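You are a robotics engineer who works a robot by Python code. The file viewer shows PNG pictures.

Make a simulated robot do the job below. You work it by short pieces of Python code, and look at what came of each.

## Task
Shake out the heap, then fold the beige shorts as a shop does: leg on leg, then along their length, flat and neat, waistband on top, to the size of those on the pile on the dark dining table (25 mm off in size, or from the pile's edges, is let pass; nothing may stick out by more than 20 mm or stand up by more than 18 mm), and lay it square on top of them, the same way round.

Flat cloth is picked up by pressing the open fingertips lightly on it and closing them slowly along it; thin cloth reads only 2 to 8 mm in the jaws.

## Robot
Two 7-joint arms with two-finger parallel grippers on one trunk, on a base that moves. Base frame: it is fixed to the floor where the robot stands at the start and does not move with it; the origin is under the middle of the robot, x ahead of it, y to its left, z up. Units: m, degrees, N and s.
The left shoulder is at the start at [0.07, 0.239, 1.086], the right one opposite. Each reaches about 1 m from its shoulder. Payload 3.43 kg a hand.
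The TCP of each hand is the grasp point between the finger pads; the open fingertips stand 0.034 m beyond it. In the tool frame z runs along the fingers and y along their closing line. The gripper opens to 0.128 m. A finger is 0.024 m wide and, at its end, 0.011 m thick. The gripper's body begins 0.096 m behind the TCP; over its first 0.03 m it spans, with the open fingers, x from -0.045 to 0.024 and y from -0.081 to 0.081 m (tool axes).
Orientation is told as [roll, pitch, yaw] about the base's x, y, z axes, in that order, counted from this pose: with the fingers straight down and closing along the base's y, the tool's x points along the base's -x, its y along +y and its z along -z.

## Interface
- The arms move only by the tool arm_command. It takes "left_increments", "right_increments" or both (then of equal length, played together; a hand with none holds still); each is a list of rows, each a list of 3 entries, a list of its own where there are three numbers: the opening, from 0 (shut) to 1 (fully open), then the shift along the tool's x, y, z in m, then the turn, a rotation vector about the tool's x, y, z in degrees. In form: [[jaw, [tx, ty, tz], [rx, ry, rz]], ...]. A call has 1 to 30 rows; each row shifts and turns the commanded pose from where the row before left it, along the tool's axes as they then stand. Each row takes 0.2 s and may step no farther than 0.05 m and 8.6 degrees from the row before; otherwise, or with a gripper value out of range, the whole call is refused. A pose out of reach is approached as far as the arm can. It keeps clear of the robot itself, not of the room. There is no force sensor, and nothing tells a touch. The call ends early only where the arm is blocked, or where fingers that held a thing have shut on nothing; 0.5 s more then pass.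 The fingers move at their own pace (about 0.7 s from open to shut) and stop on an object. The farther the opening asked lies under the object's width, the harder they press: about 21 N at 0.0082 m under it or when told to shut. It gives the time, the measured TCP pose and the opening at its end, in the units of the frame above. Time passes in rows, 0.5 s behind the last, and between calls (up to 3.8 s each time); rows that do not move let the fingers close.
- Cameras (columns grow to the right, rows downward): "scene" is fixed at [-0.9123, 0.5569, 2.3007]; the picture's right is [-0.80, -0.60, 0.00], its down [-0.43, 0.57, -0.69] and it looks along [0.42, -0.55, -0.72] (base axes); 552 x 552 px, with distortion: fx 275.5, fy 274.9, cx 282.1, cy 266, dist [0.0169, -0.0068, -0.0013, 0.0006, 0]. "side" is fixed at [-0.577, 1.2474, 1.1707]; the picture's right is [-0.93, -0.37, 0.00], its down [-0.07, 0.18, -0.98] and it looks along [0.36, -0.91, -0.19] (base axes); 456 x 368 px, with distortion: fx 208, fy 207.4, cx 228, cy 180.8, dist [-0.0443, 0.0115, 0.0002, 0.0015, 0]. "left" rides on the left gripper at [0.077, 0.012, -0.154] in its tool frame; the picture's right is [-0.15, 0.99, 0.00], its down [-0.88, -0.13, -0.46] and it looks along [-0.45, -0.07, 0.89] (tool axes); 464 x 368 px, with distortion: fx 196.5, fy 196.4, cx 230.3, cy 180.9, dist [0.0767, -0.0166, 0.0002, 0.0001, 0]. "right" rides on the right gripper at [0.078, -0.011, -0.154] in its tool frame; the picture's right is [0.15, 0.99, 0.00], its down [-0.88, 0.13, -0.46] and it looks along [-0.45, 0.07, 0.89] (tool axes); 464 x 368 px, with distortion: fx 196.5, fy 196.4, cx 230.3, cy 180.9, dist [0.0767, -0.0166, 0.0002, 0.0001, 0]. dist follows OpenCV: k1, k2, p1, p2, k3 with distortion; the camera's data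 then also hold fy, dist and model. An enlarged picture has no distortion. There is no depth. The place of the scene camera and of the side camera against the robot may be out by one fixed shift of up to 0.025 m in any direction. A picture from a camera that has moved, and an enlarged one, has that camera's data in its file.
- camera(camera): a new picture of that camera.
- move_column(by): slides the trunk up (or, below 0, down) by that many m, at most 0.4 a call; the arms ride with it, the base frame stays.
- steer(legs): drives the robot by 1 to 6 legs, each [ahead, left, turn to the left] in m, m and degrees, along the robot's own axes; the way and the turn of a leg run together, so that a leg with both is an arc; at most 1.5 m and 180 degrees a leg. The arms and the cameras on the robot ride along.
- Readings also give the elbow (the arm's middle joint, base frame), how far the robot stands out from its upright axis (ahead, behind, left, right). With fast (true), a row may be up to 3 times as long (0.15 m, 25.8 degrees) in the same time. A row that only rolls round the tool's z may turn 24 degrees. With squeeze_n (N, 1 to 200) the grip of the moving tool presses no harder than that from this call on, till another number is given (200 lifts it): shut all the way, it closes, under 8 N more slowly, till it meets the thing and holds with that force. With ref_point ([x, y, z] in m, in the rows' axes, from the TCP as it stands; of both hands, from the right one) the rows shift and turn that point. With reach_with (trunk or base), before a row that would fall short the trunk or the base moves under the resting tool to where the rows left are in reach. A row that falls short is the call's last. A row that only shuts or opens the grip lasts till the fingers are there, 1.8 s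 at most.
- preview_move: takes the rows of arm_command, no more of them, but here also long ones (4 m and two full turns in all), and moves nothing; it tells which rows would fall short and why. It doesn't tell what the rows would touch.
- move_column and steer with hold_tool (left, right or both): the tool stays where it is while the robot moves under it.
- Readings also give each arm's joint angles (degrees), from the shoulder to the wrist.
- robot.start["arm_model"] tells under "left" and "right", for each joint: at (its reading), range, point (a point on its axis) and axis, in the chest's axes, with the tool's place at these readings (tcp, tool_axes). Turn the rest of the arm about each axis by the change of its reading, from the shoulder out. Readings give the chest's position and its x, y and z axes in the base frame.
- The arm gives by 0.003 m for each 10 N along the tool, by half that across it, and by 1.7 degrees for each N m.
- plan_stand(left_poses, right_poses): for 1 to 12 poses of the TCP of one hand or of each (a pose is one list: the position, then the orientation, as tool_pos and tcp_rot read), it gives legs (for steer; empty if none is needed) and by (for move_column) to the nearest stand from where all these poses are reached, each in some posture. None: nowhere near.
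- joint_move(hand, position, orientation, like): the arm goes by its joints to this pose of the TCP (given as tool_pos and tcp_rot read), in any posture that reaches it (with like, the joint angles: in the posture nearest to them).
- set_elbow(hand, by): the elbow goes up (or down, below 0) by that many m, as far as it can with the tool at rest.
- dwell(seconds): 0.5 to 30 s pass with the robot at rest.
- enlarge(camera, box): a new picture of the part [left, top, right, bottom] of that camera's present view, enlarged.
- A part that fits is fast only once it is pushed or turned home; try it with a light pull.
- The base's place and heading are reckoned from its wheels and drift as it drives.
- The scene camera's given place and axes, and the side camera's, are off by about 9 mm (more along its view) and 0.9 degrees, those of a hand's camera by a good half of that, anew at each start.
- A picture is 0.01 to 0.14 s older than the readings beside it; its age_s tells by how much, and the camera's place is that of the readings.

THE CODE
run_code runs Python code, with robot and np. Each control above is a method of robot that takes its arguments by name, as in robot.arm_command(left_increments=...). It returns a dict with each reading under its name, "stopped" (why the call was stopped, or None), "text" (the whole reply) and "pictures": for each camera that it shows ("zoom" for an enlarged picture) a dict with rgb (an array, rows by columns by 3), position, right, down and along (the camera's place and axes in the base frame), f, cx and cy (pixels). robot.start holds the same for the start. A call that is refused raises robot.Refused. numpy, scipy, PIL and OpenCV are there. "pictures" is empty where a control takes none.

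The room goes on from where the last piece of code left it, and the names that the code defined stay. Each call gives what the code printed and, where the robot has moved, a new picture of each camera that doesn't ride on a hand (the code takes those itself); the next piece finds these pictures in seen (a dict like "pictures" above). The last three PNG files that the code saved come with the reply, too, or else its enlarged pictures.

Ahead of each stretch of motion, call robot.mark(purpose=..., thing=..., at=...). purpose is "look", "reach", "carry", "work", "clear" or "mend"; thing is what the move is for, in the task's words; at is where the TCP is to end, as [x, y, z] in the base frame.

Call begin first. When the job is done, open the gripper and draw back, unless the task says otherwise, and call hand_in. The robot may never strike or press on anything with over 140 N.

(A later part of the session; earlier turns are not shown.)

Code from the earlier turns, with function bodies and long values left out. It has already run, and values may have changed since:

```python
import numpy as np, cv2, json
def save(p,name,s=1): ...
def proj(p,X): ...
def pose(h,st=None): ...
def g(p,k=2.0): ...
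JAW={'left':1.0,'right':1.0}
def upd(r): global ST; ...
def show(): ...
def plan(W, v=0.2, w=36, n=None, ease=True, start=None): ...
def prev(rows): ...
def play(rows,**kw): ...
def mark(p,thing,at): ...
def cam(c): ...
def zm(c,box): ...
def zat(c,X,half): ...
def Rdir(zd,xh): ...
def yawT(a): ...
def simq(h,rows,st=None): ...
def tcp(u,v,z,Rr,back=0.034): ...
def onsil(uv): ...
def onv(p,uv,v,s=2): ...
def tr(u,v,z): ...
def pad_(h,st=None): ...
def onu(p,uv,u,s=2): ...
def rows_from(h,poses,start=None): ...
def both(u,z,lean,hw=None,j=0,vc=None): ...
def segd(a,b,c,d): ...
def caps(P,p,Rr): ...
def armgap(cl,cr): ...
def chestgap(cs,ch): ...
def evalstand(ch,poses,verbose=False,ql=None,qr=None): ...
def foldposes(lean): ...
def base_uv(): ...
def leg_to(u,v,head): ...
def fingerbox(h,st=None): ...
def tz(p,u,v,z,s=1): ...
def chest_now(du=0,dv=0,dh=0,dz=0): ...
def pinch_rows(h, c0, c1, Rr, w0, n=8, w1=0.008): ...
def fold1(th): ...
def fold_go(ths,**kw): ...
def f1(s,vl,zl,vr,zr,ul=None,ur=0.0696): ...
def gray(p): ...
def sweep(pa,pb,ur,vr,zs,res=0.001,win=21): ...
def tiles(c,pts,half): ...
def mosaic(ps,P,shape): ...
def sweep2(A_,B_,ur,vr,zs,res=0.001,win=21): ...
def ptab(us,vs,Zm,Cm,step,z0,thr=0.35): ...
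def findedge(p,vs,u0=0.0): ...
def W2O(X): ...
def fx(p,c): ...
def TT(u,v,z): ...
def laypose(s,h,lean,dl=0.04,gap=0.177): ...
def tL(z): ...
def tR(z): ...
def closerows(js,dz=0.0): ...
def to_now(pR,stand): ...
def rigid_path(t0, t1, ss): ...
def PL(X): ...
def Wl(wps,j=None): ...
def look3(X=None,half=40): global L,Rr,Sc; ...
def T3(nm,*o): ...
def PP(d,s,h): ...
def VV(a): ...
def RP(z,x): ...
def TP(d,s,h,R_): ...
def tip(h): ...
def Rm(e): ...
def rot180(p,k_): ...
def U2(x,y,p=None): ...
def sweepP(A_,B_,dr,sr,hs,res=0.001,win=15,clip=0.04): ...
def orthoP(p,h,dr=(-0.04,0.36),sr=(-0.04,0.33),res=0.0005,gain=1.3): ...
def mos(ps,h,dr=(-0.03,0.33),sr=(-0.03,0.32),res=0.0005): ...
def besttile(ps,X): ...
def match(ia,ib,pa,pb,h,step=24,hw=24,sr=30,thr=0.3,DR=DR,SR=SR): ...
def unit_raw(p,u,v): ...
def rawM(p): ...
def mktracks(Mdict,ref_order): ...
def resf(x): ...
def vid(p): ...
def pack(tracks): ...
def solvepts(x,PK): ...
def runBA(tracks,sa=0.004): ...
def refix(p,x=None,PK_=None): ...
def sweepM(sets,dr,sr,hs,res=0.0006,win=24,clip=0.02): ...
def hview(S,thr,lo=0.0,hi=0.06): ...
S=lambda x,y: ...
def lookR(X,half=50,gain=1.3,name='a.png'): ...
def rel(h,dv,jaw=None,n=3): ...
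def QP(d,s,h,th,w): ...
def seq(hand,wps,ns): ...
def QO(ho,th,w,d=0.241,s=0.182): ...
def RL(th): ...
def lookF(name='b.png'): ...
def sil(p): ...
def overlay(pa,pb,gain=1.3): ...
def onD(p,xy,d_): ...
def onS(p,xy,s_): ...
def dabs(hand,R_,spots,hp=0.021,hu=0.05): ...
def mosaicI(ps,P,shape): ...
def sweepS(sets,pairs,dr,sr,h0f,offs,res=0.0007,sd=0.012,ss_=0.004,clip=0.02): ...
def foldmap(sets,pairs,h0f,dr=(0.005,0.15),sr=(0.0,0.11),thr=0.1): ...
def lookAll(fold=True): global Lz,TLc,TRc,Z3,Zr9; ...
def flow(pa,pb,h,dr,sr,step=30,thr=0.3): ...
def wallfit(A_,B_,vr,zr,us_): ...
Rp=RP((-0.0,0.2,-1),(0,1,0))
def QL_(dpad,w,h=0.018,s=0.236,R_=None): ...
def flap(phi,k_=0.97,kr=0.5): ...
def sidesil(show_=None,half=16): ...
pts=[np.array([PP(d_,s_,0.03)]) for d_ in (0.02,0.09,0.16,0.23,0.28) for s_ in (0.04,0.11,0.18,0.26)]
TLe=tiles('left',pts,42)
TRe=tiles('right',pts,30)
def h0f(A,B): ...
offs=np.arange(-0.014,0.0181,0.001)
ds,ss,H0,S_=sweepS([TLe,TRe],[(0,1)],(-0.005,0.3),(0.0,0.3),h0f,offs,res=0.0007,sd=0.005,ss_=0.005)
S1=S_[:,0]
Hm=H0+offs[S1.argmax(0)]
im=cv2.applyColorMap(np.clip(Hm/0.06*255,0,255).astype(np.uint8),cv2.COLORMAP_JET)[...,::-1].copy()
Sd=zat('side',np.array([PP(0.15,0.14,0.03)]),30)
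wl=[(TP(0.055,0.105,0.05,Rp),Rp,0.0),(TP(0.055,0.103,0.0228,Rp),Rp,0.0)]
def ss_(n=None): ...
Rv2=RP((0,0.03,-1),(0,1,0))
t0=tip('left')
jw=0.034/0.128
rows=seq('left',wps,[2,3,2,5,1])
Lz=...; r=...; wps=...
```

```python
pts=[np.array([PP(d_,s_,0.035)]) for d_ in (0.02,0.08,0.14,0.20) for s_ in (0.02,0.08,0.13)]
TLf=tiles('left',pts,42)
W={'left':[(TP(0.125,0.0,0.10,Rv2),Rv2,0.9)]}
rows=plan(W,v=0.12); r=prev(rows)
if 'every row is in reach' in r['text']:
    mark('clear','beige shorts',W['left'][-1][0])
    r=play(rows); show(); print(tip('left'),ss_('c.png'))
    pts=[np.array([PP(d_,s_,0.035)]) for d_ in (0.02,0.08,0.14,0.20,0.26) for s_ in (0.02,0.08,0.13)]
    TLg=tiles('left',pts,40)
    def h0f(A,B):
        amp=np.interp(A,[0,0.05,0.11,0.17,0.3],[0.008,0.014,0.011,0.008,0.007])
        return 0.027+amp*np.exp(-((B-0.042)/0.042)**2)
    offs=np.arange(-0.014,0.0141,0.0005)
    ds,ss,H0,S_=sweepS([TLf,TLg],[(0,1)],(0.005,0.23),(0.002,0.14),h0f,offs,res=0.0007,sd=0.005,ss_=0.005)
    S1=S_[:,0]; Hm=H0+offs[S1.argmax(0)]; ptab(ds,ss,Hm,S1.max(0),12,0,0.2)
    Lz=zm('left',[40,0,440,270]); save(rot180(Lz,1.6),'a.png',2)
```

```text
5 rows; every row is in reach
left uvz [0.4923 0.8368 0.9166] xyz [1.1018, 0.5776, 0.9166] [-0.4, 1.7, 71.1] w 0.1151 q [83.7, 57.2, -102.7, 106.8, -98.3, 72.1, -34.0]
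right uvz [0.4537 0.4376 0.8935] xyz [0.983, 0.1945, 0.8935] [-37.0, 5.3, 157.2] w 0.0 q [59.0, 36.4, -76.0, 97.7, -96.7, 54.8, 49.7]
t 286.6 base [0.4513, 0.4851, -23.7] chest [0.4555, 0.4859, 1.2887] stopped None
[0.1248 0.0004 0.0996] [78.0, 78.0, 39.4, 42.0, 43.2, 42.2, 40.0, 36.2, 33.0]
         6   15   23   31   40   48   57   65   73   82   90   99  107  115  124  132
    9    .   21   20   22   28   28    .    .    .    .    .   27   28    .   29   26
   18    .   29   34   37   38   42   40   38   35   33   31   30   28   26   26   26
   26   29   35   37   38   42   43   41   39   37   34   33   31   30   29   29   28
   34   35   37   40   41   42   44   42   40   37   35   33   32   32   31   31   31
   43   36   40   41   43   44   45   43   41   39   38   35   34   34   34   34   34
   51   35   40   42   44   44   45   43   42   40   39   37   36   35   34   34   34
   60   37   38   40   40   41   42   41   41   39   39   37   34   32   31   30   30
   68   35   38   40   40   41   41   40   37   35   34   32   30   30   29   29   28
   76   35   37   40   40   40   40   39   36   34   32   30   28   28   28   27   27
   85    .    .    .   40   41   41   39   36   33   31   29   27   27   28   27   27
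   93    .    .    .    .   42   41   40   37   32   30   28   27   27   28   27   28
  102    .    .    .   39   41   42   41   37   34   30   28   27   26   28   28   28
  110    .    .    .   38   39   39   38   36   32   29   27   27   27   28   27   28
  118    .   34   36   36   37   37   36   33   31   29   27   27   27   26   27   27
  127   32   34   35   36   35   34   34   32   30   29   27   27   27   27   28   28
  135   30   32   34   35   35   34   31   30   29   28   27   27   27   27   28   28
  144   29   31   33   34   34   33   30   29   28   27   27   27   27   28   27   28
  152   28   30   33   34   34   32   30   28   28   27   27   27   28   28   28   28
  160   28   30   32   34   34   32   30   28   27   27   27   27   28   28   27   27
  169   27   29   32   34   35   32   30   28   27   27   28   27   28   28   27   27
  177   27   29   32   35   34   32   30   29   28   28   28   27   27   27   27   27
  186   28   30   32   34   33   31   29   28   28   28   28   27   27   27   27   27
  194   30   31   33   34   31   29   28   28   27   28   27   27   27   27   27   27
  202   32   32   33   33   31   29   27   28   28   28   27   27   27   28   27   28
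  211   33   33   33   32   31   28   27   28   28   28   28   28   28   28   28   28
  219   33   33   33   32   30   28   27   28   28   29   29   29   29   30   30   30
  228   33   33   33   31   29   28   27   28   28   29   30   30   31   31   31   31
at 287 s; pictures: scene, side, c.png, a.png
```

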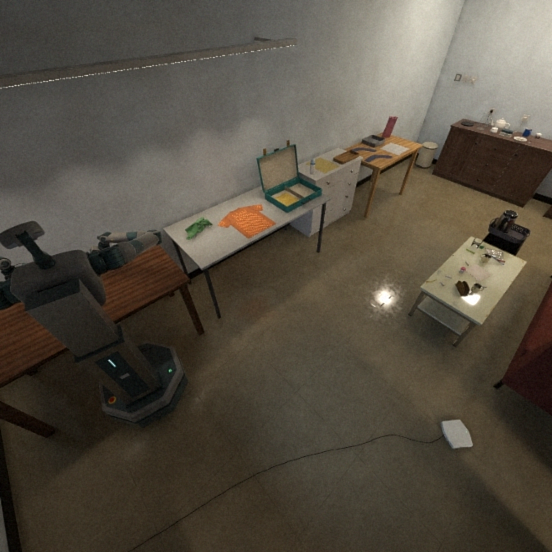

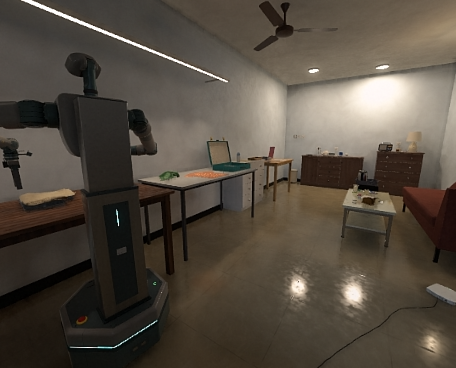

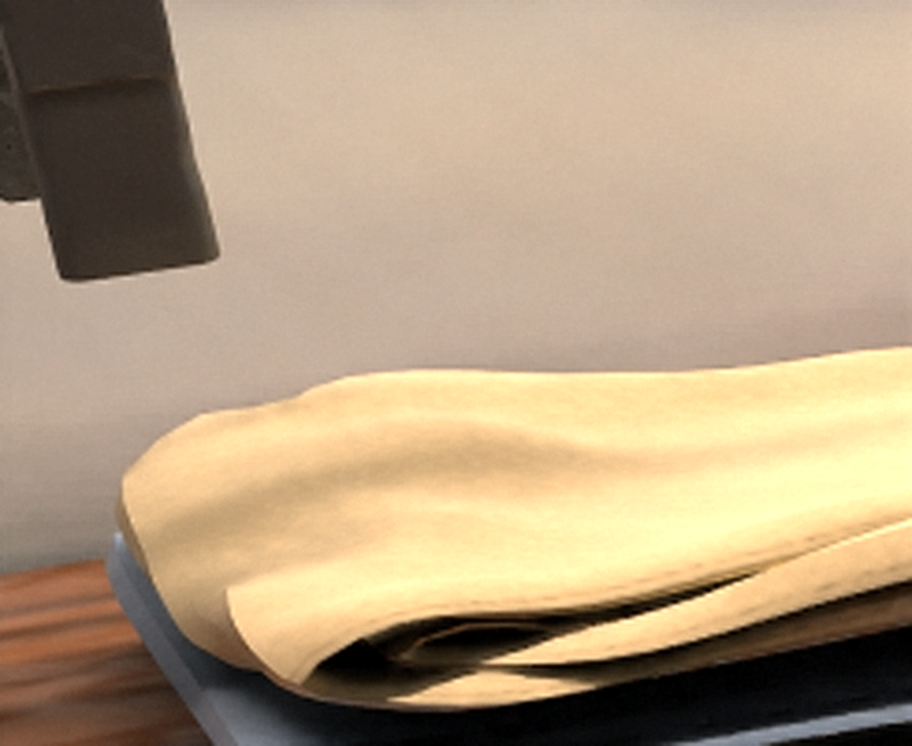

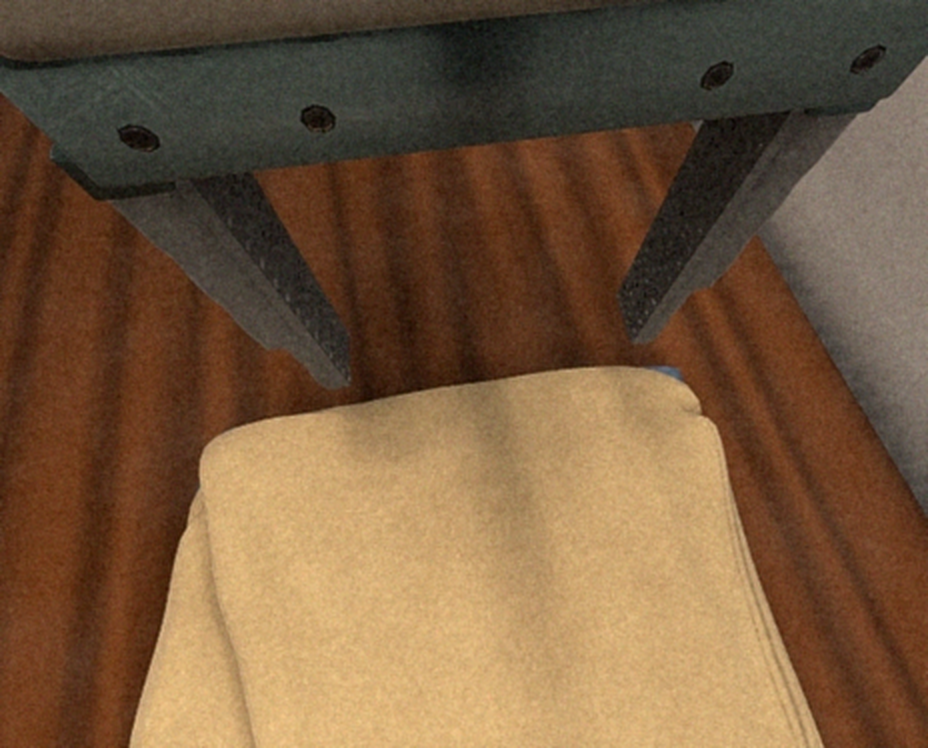

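```python
def edge(p,d_=0.05,sl=(0.025,0.035,0.045,0.055,0.065,0.08,0.1,0.13)):
    a=cv2.GaussianBlur(p['rgb'].astype(np.float32),(0,0),1.0); q=a[...,0]-a[...,2]; out=[]
    for s_ in sl:
        hh=np.arange(0.056,0.02,-0.0001); v=0
        for e_ in (-0.002,0,0.002):
            uv=proj(p,np.array([PP(d_,s_+e_,h_) for h_ in hh])).astype(np.float32); v=v+cv2.remap(q,uv[:,:1].copy(),uv[:,1:].copy(),cv2.INTER_CUBIC)[:,0]
        dv=np.gradient(cv2.GaussianBlur(v.reshape(-1,1),(0,0),3)[:,0]); out.append(round(float(hh[dv.argmax()]+0.003)*1000,1))
    return out
def se(): return edge(zat('side',np.array([PP(0.05,0.06,0.04)]),16))
print(se()); r=upd(robot.dwell(seconds=20)); print(se())
```

```text
[39.1, 41.8, 43.1, 42.0, 39.8, 36.2, 32.6, 31.3]
[39.1, 41.8, 43.1, 42.0, 39.7, 36.2, 32.7, 31.3]
at 307 s; pictures: scene, side, 1196_zoom.png, 1198_zoom.png
```

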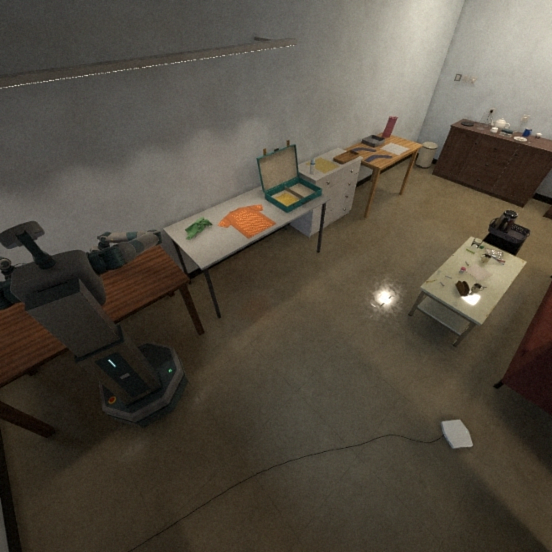

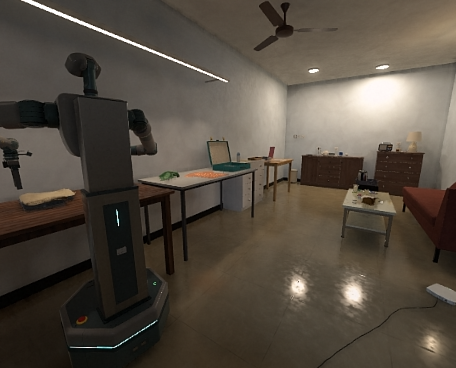

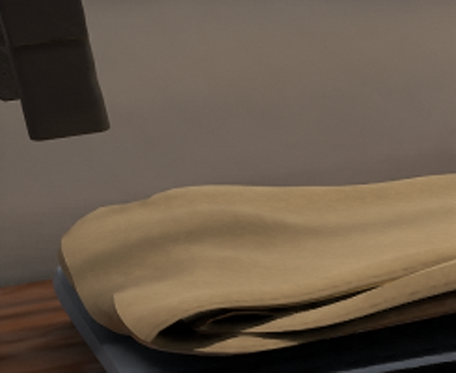

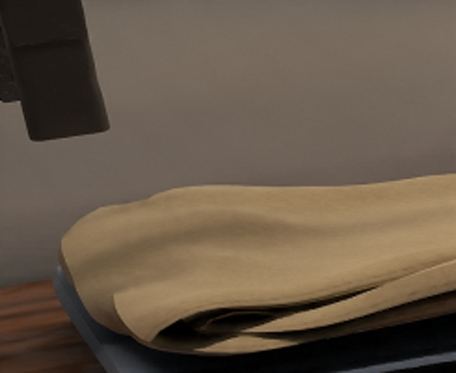

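```python
import inspect
print(se())
print(PL(tip('left')), PL(tip('right')), JAW)
```

```text
[39.1, 41.8, 43.1, 42.0, 39.7, 36.2, 32.6, 31.3]
[ 0.8638  0.8603 -0.6835] [ 1.0003  0.5056 -0.6994] {'left': 0.9, 'right': 0.0}
at 307 s; pictures: 1200_zoom.png
```

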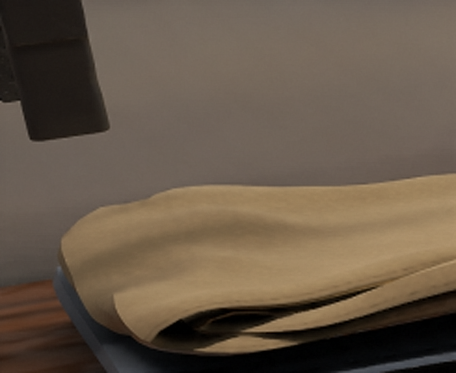

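```python
for h in ('left','right'):
    p,R_=pose(h); print(h, PL(p+0.034*R_[:,2]), p.round(3))
L=cam('left'); Rr_=cam('right')
from PIL import Image
Image.fromarray(np.hstack([cv2.resize(L['rgb'],None,fx=2,fy=2,interpolation=cv2.INTER_CUBIC),cv2.resize(Rr_['rgb'],None,fx=2,fy=2,interpolation=cv2.INTER_CUBIC)])).save('hands.png')
z=zat('side',np.array([PP(0.15,0.14,0.02)]),45)
Image.fromarray(cv2.resize(z['rgb'],None,fx=2,fy=2,interpolation=cv2.INTER_CUBIC)).save('side.png')
```

```text
left [0.1253 0.0003 0.0995] [1.102 0.578 0.916]
right [0.1102 0.38   0.0836] [0.983 0.195 0.894]
at 307 s; pictures: hands.png, side.png
```

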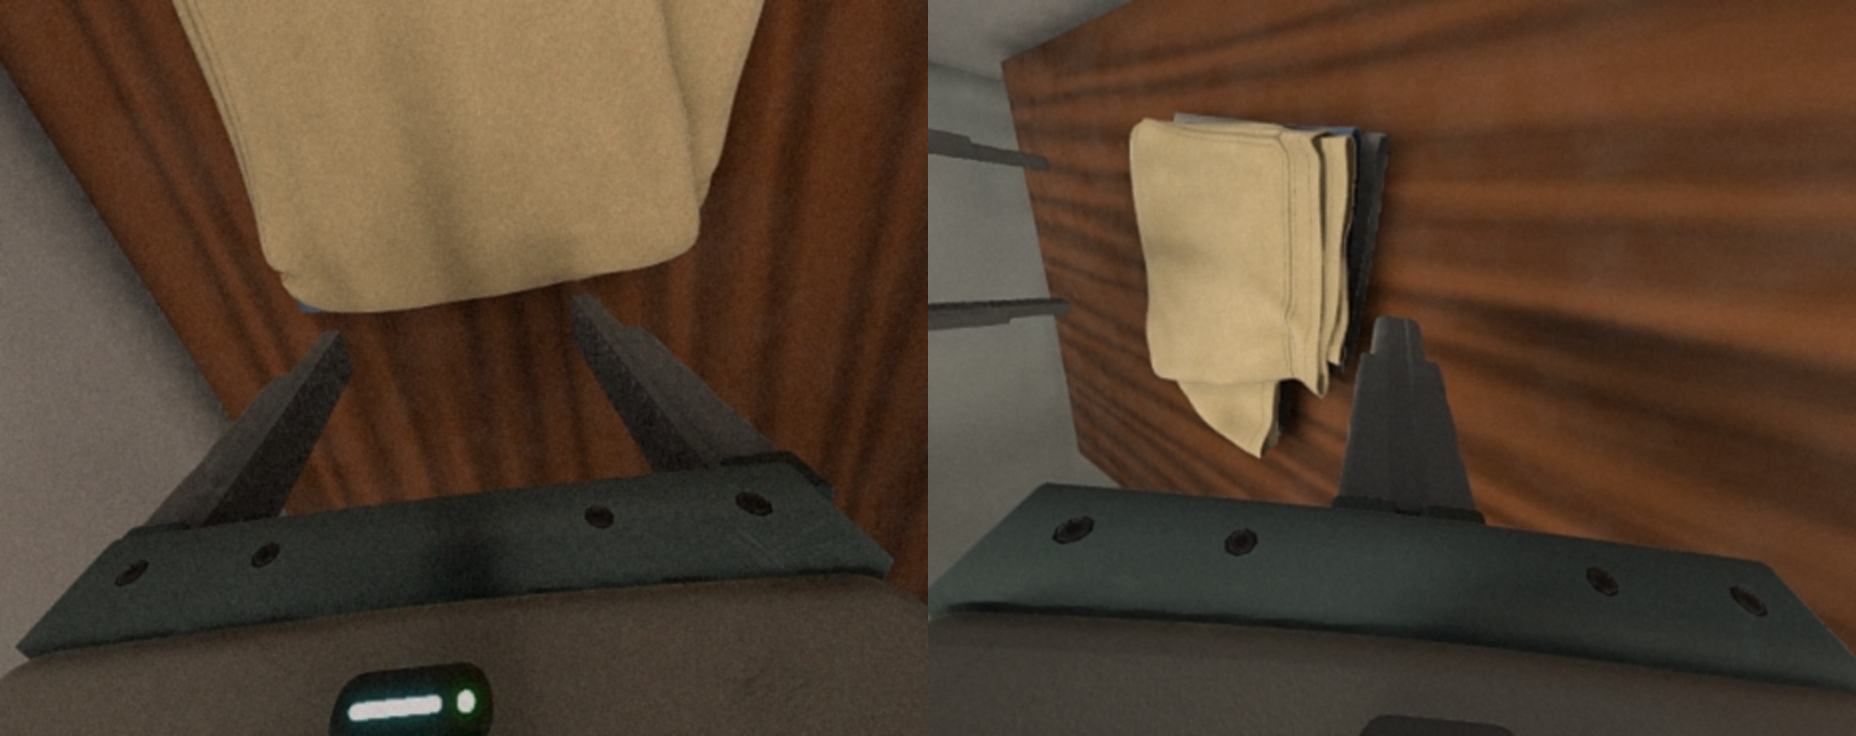

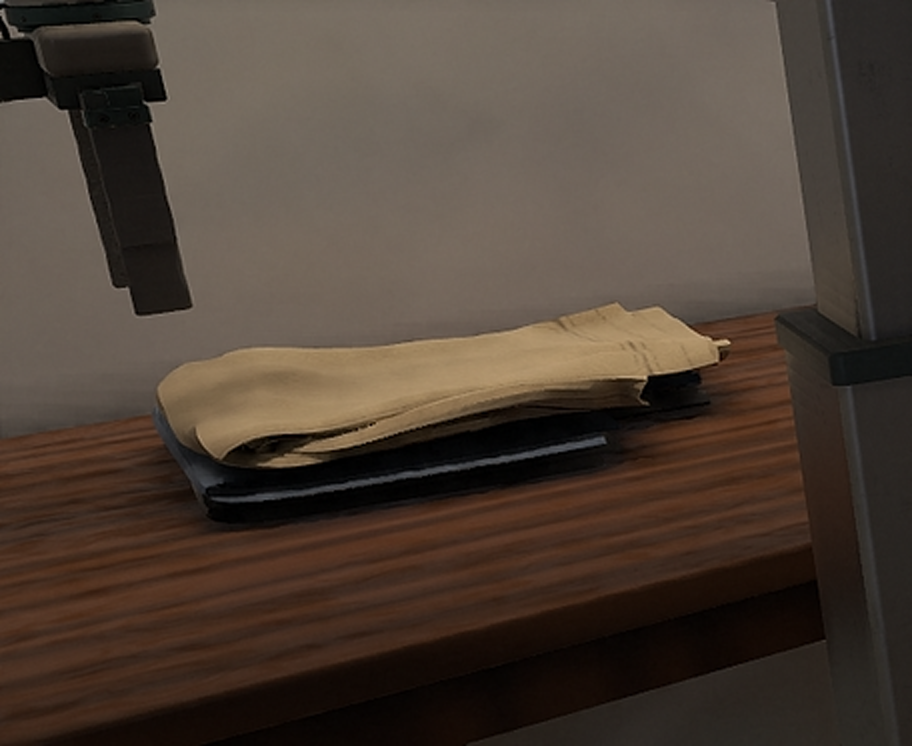

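```python
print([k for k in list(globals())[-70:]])
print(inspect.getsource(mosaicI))
import linecache
ks=[k for k in linecache.cache if k.startswith('<') or 'code' in k]
print(ks[-10:])
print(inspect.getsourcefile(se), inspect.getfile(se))
```

```text
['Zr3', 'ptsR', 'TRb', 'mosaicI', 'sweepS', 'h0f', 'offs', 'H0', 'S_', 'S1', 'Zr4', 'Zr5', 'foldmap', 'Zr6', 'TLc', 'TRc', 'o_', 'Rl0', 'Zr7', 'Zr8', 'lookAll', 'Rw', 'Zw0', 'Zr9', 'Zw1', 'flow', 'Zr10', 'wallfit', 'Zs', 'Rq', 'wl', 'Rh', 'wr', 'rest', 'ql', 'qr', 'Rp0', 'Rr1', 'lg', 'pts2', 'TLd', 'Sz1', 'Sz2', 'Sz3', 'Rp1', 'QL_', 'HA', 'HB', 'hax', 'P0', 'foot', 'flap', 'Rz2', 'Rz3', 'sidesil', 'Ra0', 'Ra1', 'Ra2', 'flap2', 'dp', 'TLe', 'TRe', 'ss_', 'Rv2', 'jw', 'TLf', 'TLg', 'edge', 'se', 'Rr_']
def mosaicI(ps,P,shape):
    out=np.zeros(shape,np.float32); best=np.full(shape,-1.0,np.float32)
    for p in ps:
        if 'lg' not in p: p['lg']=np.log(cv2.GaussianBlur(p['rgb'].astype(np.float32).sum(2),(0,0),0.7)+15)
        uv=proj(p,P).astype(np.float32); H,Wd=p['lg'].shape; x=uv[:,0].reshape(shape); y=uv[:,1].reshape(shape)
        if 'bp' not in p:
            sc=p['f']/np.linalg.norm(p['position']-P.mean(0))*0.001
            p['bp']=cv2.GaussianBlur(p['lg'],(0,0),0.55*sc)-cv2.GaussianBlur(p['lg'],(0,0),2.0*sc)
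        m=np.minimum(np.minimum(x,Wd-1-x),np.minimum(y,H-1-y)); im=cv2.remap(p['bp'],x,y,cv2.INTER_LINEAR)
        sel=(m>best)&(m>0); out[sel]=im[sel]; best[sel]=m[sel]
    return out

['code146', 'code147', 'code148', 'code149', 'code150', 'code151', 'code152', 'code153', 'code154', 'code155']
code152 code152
at 307 s; pictures: none, as the robot has not moved
```

```python
ds,ss,H0,S_=sweepS([TLf,TLg],[(0,1)],(0.005,0.23),(0.002,0.14),h0f,offs,res=0.0007,sd=0.005,ss_=0.005)
S1=S_[:,0]; Hm=H0+offs[S1.argmax(0)]; ptab(ds,ss,Hm,S1.max(0),12,0,0.2)
im=cv2.applyColorMap(np.clip((Hm-0.02)/0.028*255,0,255).astype(np.uint8),cv2.COLORMAP_JET)[...,::-1].copy(); im[S1.max(0)<0.18]=0
save(im,'a.png',2.5)
Lz=zat('left',np.array([PP(0.08,0.06,0.035)]),110); save(rot180(Lz,1.7),'b.png',2)
Rz_=zat('right',np.array([PP(0.06,0.06,0.03)]),45); save(g(Rz_,1.4),'c.png',2)
```

```text
6   15   23   31   40   48   57   65   73   82   90   99  107  115  124  132
    9    .   21   20   22   28   28    .    .    .    .    .   27   28    .   29   26
   18    .   29   34   37   38   42   40   38   35   33   31   30   28   26   26   26
   26   29   35   37   38   42   43   41   39   37   34   33   31   30   29   29   28
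   34   35   37   40   41   42   44   42   40   37   35   33   32   32   31   31   31
   43   36   40   41   43   44   45   43   41   39   38   35   34   34   34   34   34
   51   35   40   42   44   44   45   43   42   40   39   37   36   35   34   34   34
   60   37   38   40   40   41   42   41   41   39   39   37   34   32   31   30   30
   68   35   38   40   40   41   41   40   37   35   34   32   30   30   29   29   28
   76   35   37   40   40   40   40   39   36   34   32   30   28   28   28   27   27
   85    .    .    .   40   41   41   39   36   33   31   29   27   27   28   27   27
   93    .    .    .    .   42   41   40   37   32   30   28   27   27   28   27   28
  102    .    .    .   39   41   42   41   37   34   30   28   27   26   28   28   28
  110    .    .    .   38   39   39   38   36   32   29   27   27   27   28   27   28
  118    .   34   36   36   37   37   36   33   31   29   27   27   27   26   27   27
  127   32   34   35   36   35   34   34   32   30   29   27   27   27   27   28   28
  135   30   32   34   35   35   34   31   30   29   28   27   27   27   27   28   28
  144   29   31   33   34   34   33   30   29   28   27   27   27   27   28   27   28
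  152   28   30   33   34   34   32   30   28   28   27   27   27   28   28   28   28
  160   28   30   32   34   34   32   30   28   27   27   27   27   28   28   27   27
  169   27   29   32   34   35   32   30   28   27   27   28   27   28   28   27   27
  177   27   29   32   35   34   32   30   29   28   28   28   27   27   27   27   27
  186   28   30   32   34   33   31   29   28   28   28   28   27   27   27   27   27
  194   30   31   33   34   31   29   28   28   27   28   27   27   27   27   27   27
  202   32   32   33   33   31   29   27   28   28   28   27   27   27   28   27   28
  211   33   33   33   32   31   28   27   28   28   28   28   28   28   28   28   28
  219   33   33   33   32   30   28   27   28   28   29   29   29   29   30   30   30
  228   33   33   33   31   29   28   27   28   28   29   30   30   31   31   31   31
at 307 s; pictures: a.png, b.png, c.png
```

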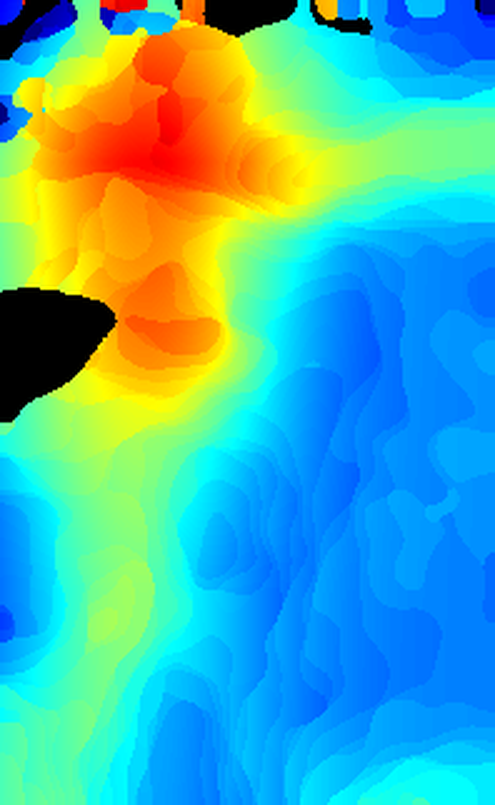

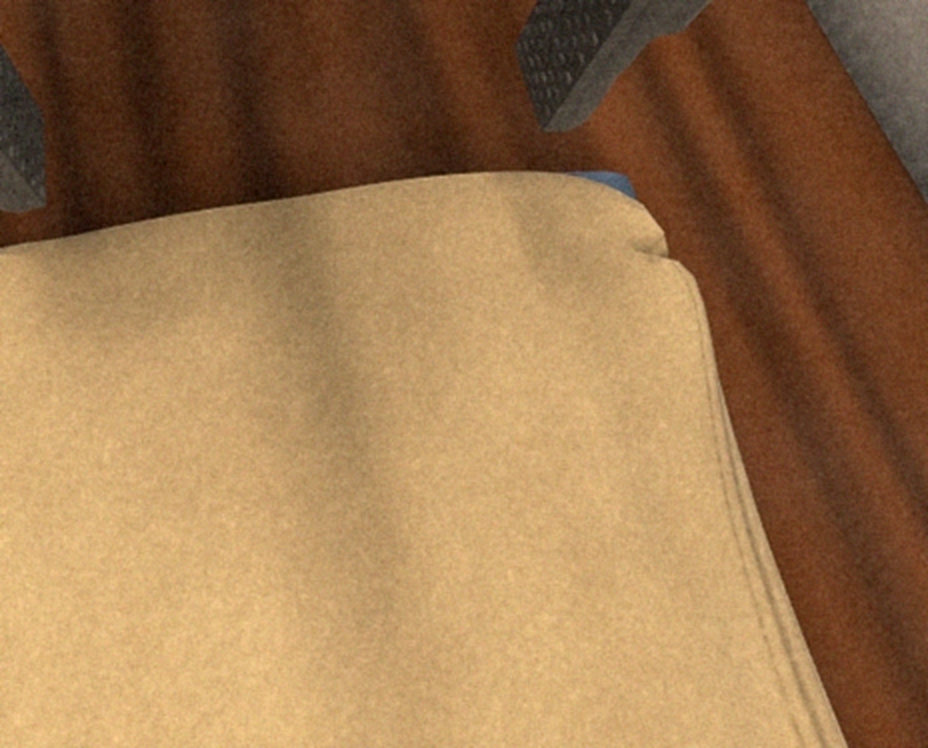

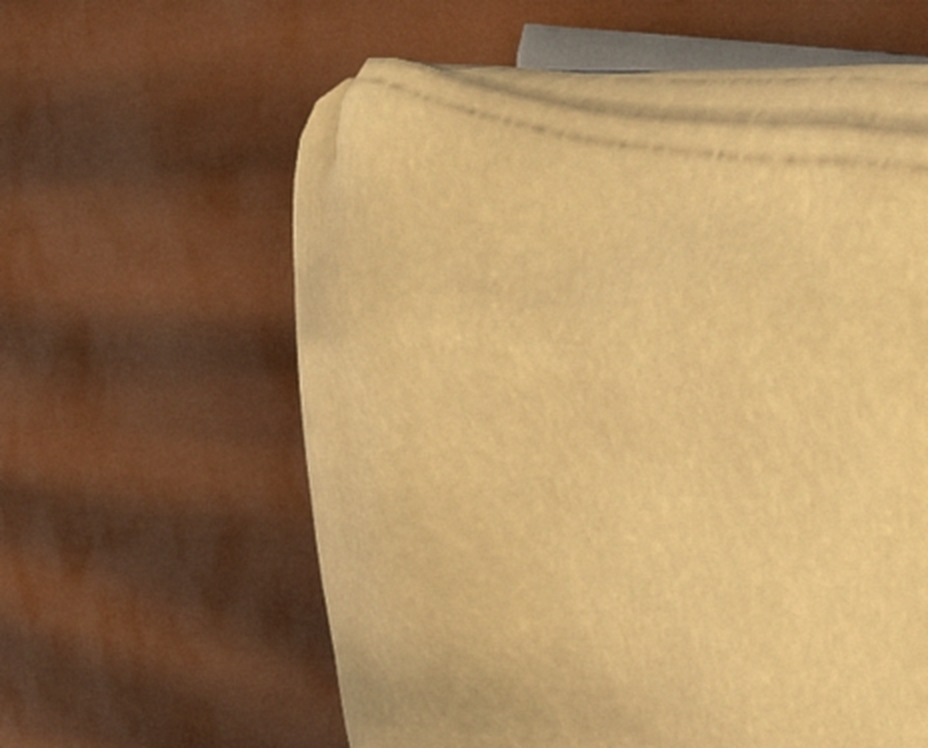

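```python
jw=0.040/0.128; dc=0.0695
wps=[(TP(dc,0.046,0.056,Rv2),Rv2,jw),(TP(dc,0.047,0.0205,Rv2),Rv2,jw),(TP(dc,0.047,0.0205,Rv2),Rv2,jw)]
rows=seq('left',wps,[4,5,1]); r=prev(rows)
if 'every row is in reach' in r['text']:
    mark('work','beige shorts',wps[-1][0])
    r=play(rows); print(tip('left'),r['stopped'])
    Pz=zat('side',np.array([PP(0.05,0.06,0.04)]),16); save(g(Pz,1.8),'b.png',2)
    Rz_=zat('right',np.array([PP(0.06,0.06,0.03)]),45); save(g(Rz_,1.4),'a.png',2)
    wps=[(TP(dc,0.047,0.05,Rv2),Rv2,jw),(TP(0.05,0.03,0.085,Rv2),Rv2,0.6)]
    r=play(seq('left',wps,[8,3])); print(tip('left'),se())
    save(g(zat('side',np.array([PP(0.05,0.06,0.04)]),16),1.8),'c.png',2)
```

```text
10 rows; every row is in reach
[0.0683 0.0472 0.0257] None
[0.0506 0.0306 0.0797] [38.3, 42.9, 43.7, 42.1, 39.5, 35.6, 31.7, 30.9]
at 312 s; pictures: scene, side, b.png, a.png, c.png
```

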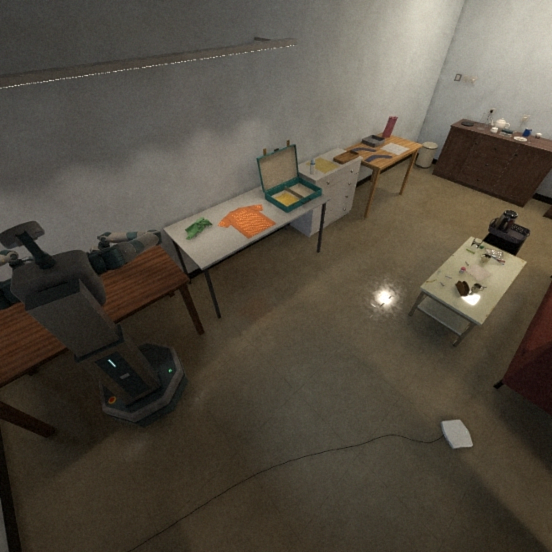

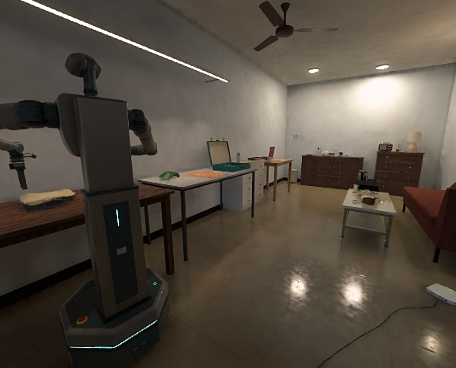

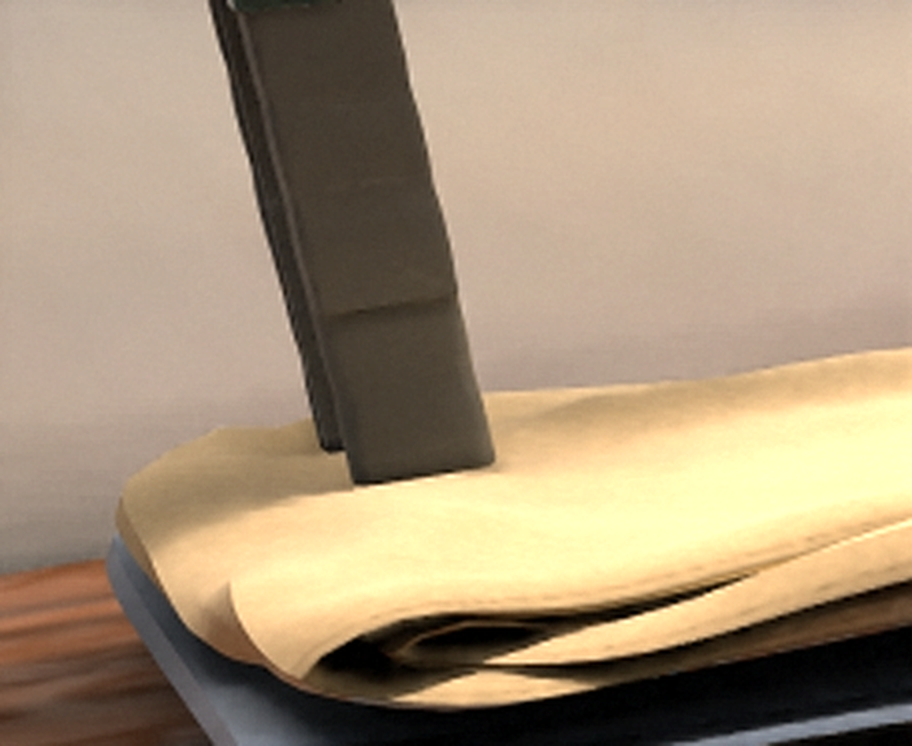

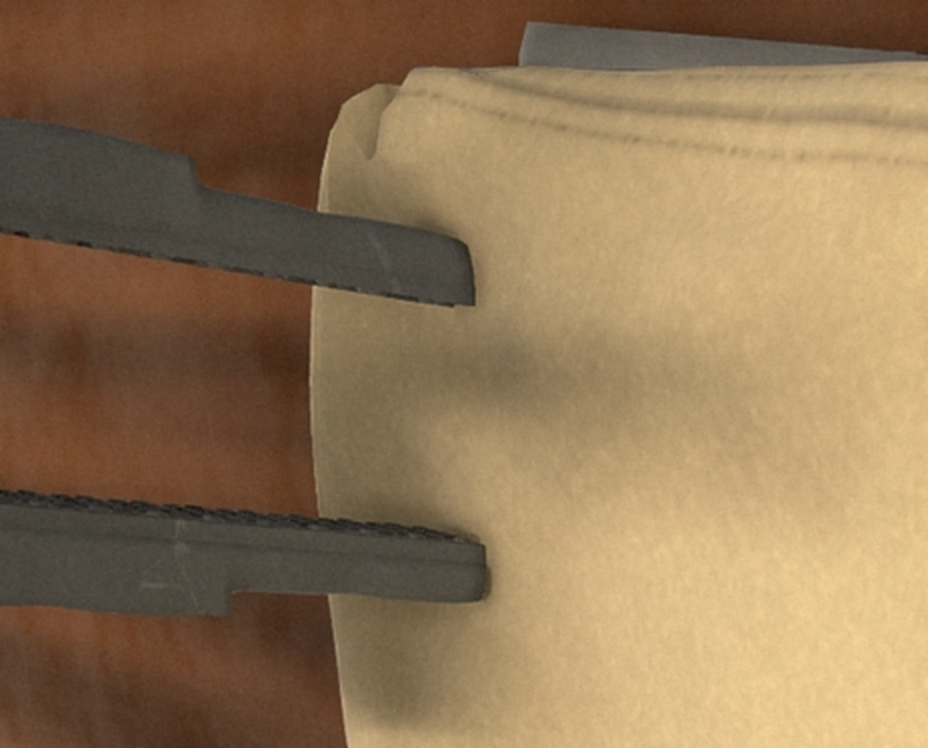

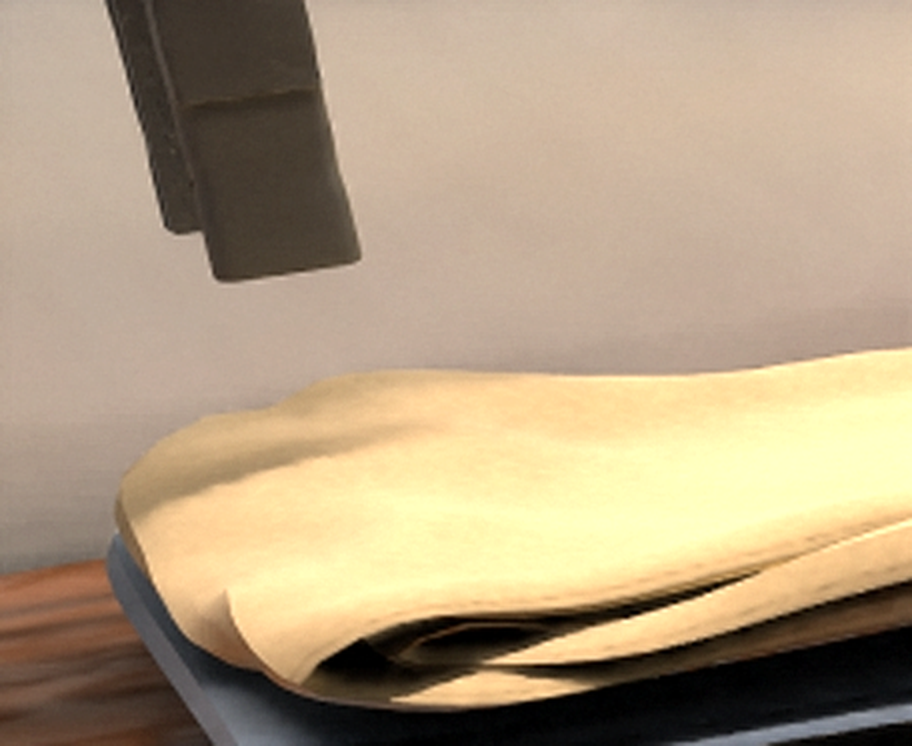

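```python
pts=[np.array([PP(d_,s_,0.035)]) for d_ in (0.02,0.08,0.14,0.20) for s_ in (0.02,0.08,0.13)]
TLh=tiles('left',pts,42); TRh=tiles('right',pts,26)
ds,ss,H0,S_=sweepS([TLh,TRh],[(0,1)],(0.005,0.2),(0.002,0.14),h0f,offs,res=0.0007,sd=0.005,ss_=0.005)
S1=S_[:,0]; Hm2=H0+offs[S1.argmax(0)]; ptab(ds,ss,Hm2,S1.max(0),12,0,0.2)
im=cv2.applyColorMap(np.clip((Hm2-0.02)/0.028*255,0,255).astype(np.uint8),cv2.COLORMAP_JET)[...,::-1].copy(); im[S1.max(0)<0.18]=0
save(im,'a.png',2.5)
Lz=zat('left',np.array([PP(0.06,0.06,0.035)]),100); save(rot180(Lz,1.7),'b.png',2)
Rz_=zat('right',np.array([PP(0.06,0.06,0.03)]),45); save(g(Rz_,1.4),'c.png',2)
```

```text
6   15   23   31   40   48   57   65   73   82   90   99  107  115  124  132
    9    .   36    .    .   50    .    .   39   37    .    .    .   15    .    .   18
   18    .   28   31    .    .    .    .   43   42   41    .   39    .    .    .    .
   26    .   30   32   33    .   33    .    .    .    .    .    .    .    .    .    .
   34   29   31   33   24    .    .    .    .    .    .    .    .    .    .    .    .
   43   30   44   24   26    .    .    .    .    .    .    .    .    .    .    .    .
   51   30   47    .   31    .    .   26    .    .    .    .   40    .    .    .    .
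   60    .    .    .    .    .    .   25    .    .    .    .   40    .   23   38    .
   68    .    .    .    .    .    .    .    .    .    .    .    .    .    .   38    .
   76   30   34   36   38   39   39    .    .    .    .    .    .    .   21    .   36
   85    .   22   35   38   34   38    .    .    .    .    .    .    .    .    .    .
   93    .   22   25    .    .    .    .    .    .    .    .    .    .    .    .    .
  102    .    .    .   40    .   39    .    .    .    .   28    .    .    .    .    .
  110    .    .    .   39   42    .    .   25    .   28   34    .    .    .    .    .
  118    .    .    .    .    .    .    .   24    .    .    .    .   35    .    .    .
  127   21   22    .    .    .    .    .    .    .    .   25    .   35   14   13    .
  135    .   23   25   32   33    .    .    .   21   32    .   15   14    .    .    .
  144    .    .   48   32   33   39    .    .    .    .    .   15    .    .   36    .
  152   39   43   38   41   22   22    .    .    .    .    .   14    .    .   13    .
  160   42    .    .    .    .   22    .    .   27   25    .    .    .   36   13   14
  169   32    .    .    .   32   21    .    .   31   36    .   25   25   25   25   14
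  177   22    .    .    .   32   29   26   25   25   25    .   20   25   24    .   24
  186   34    .    .    .   24    .   26   25   38    .    .   20   25   24    .   24
  194   24   19    .   45    .    .   26    .   42   25    .    .   24   24   24   24
at 312 s; pictures: a.png, b.png, c.png
```

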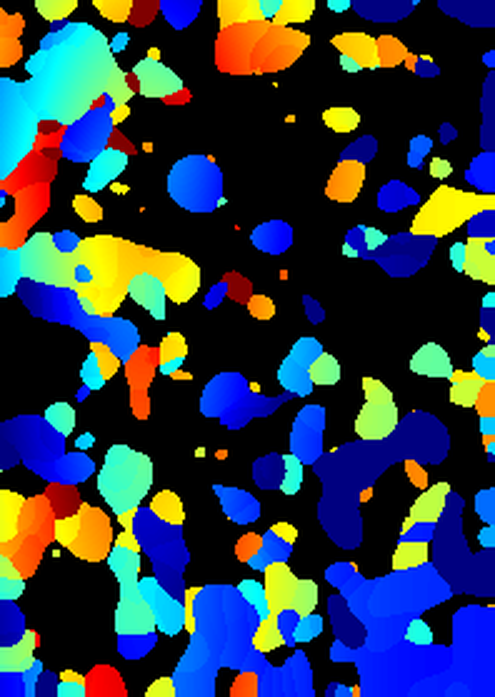

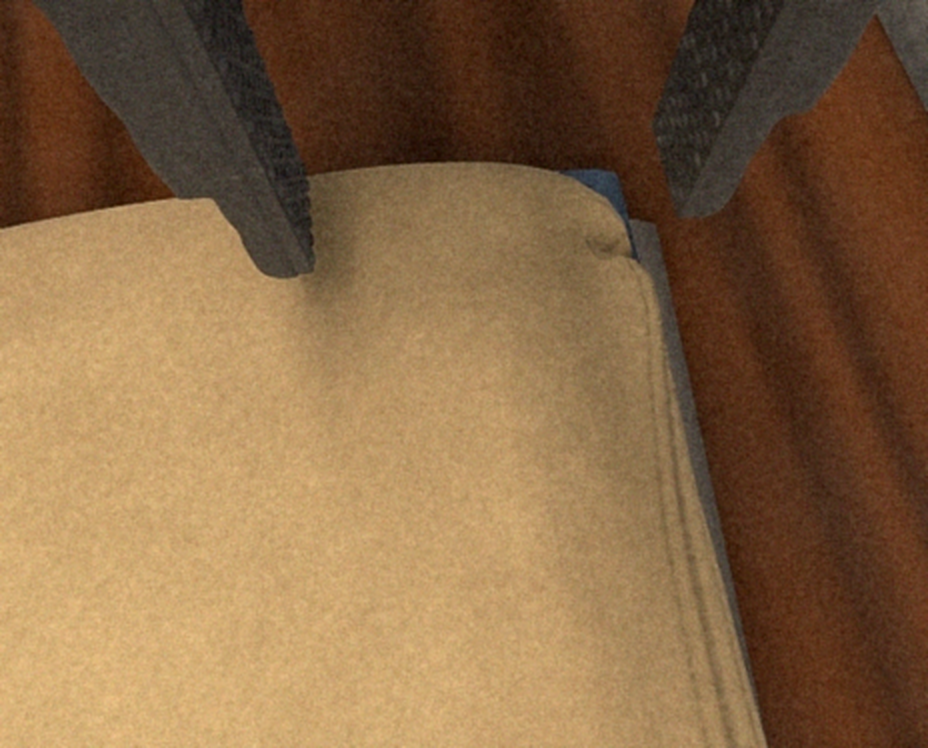

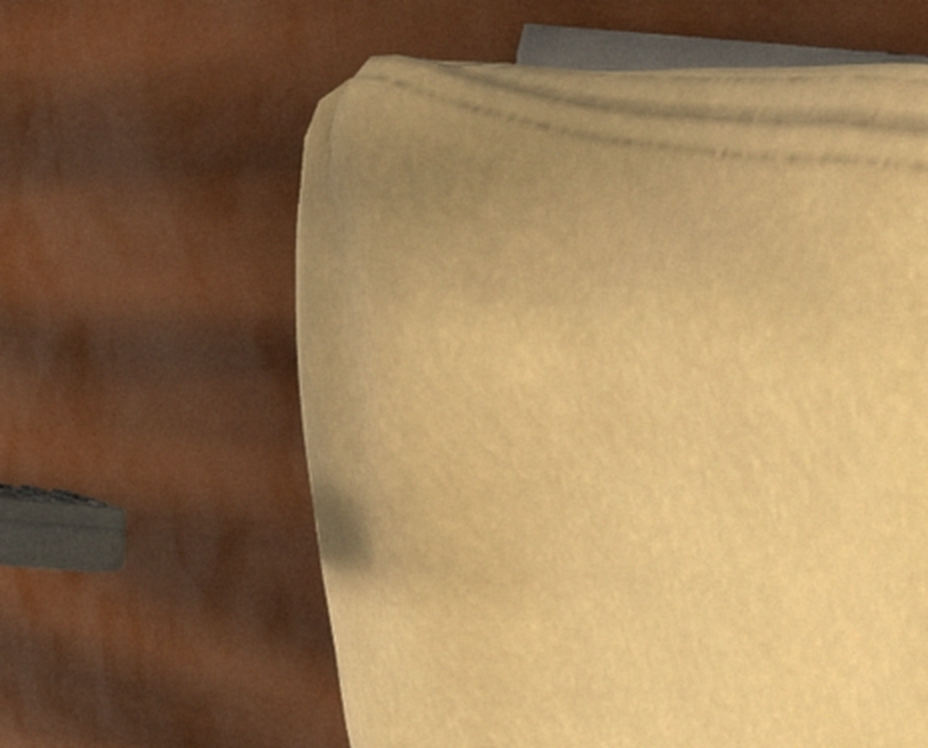

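```python
W={'left':[(TP(0.125,0.0,0.10,Rv2),Rv2,0.9)]}
rows=plan(W,v=0.12); r=prev(rows)
if 'every row is in reach' in r['text']:
    mark('clear','beige shorts',W['left'][-1][0])
    r=play(rows); print(tip('left'),se())
    pts=[np.array([PP(d_,s_,0.035)]) for d_ in (0.02,0.08,0.14,0.20,0.26) for s_ in (0.02,0.08,0.13)]
    TLi=tiles('left',pts,40)
    ds,ss,H0,S_=sweepS([TLh,TLi],[(0,1)],(0.005,0.23),(0.002,0.14),h0f,offs,res=0.0007,sd=0.005,ss_=0.005)
    S1=S_[:,0]; Hm2=H0+offs[S1.argmax(0)]; ptab(ds,ss,Hm2,S1.max(0),12,0,0.2)
    im=cv2.applyColorMap(np.clip((Hm2-0.02)/0.028*255,0,255).astype(np.uint8),cv2.COLORMAP_JET)[...,::-1].copy(); im[S1.max(0)<0.18]=0
    save(im,'a.png',2.5)
    Lz=zat('left',np.array([PP(0.08,0.06,0.035)]),110); save(rot180(Lz,1.7),'b.png',2)
```

```text
5 rows; every row is in reach
[ 0.1244 -0.0001  0.0995] [38.3, 43.1, 43.8, 42.1, 39.5, 35.7, 31.7, 30.9]
         6   15   23   31   40   48   57   65   73   82   90   99  107  115  124  132
    9    .    .   27    .   30   29    .    .    .   33    .    .    .   26   26   22
   18    .   28   35   35   40   40   40   38   36   34   32   29   27   26   26   25
   26   33   35   36   37   41   42   41   39   36   35   32   30   30   29   27   28
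   34   34   36   37   39   41   42   41   39   37   35   33   31   31   32   31   31
   43   35   38   38   38   41   41   41   40   39   37   35   33   33   33   33   33
   51   36   38   38   40   41   42   42   41   40   38   37   35   34   33   32   33
   60   35   38   37   39   40   41   41   41   39   37   35   33   32   31   30   30
   68   34   37   38   39   40   41   40   37   34   33   31   29   29   28   28   28
   76   34   38   39   38   40   40   38   35   33   30   28   28   28   28   27   27
   85   35    .    .   39   40   39   38   35   31   28   27   27   27   28   27   27
   93    .    .    .   36   39   39   37   34   30   28   28   27   27   27   28   28
  102    .    .    .   37   38   38   37   33   30   28   28   27   27   27   28   28
  110   38    .    .   37   38   38   35   33   30   28   27   26   27   28   27   27
  118    .    .   35   36   37   35   33   31   30   28   26   27   26   27   27   27
  127    .   33   34   36   35   33   32   30   29   28   26   27   27   27   27   27
  135   30   32   34   35   35   33   30   28   28   27   27   27   27   27   27   28
  144   30   32   34   34   34   31   29   28   27   27   27   27   27   27   27   27
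  152   27   29   32   34   33   31   29   28   27   27   27   27   27   27   27   27
  160   27   29   32   33   33   31   29   27   27   26   27   27   27   27   27   27
  169   26   30   32   34   34   31   29   27   27   28   27   27   28   27   28   28
  177   27   29   31   34   34   32   30   28   27   27   27   27   27   27   27   27
  186   28   30   32   34   34   31   29   28   27   28   27   27   27   27   27   27
  194   28   32   33   34   32   29   28   28   28   28   27   28   27   27   27   27
  202   31   33   33   33   31   29   28   27   28   27   27   28   28   28   28   27
  211   33   33   33   33   30   28   27   28   28   28   29   28   28   27   28   27
  219   33   33   33   31   29   27   27   28   28   28   29   29   29   30   30   30
  228   33   33   32   32   29   27   27   28   28   28   29   30   31   31   33   32
at 313 s; pictures: scene, side, a.png, b.png
```

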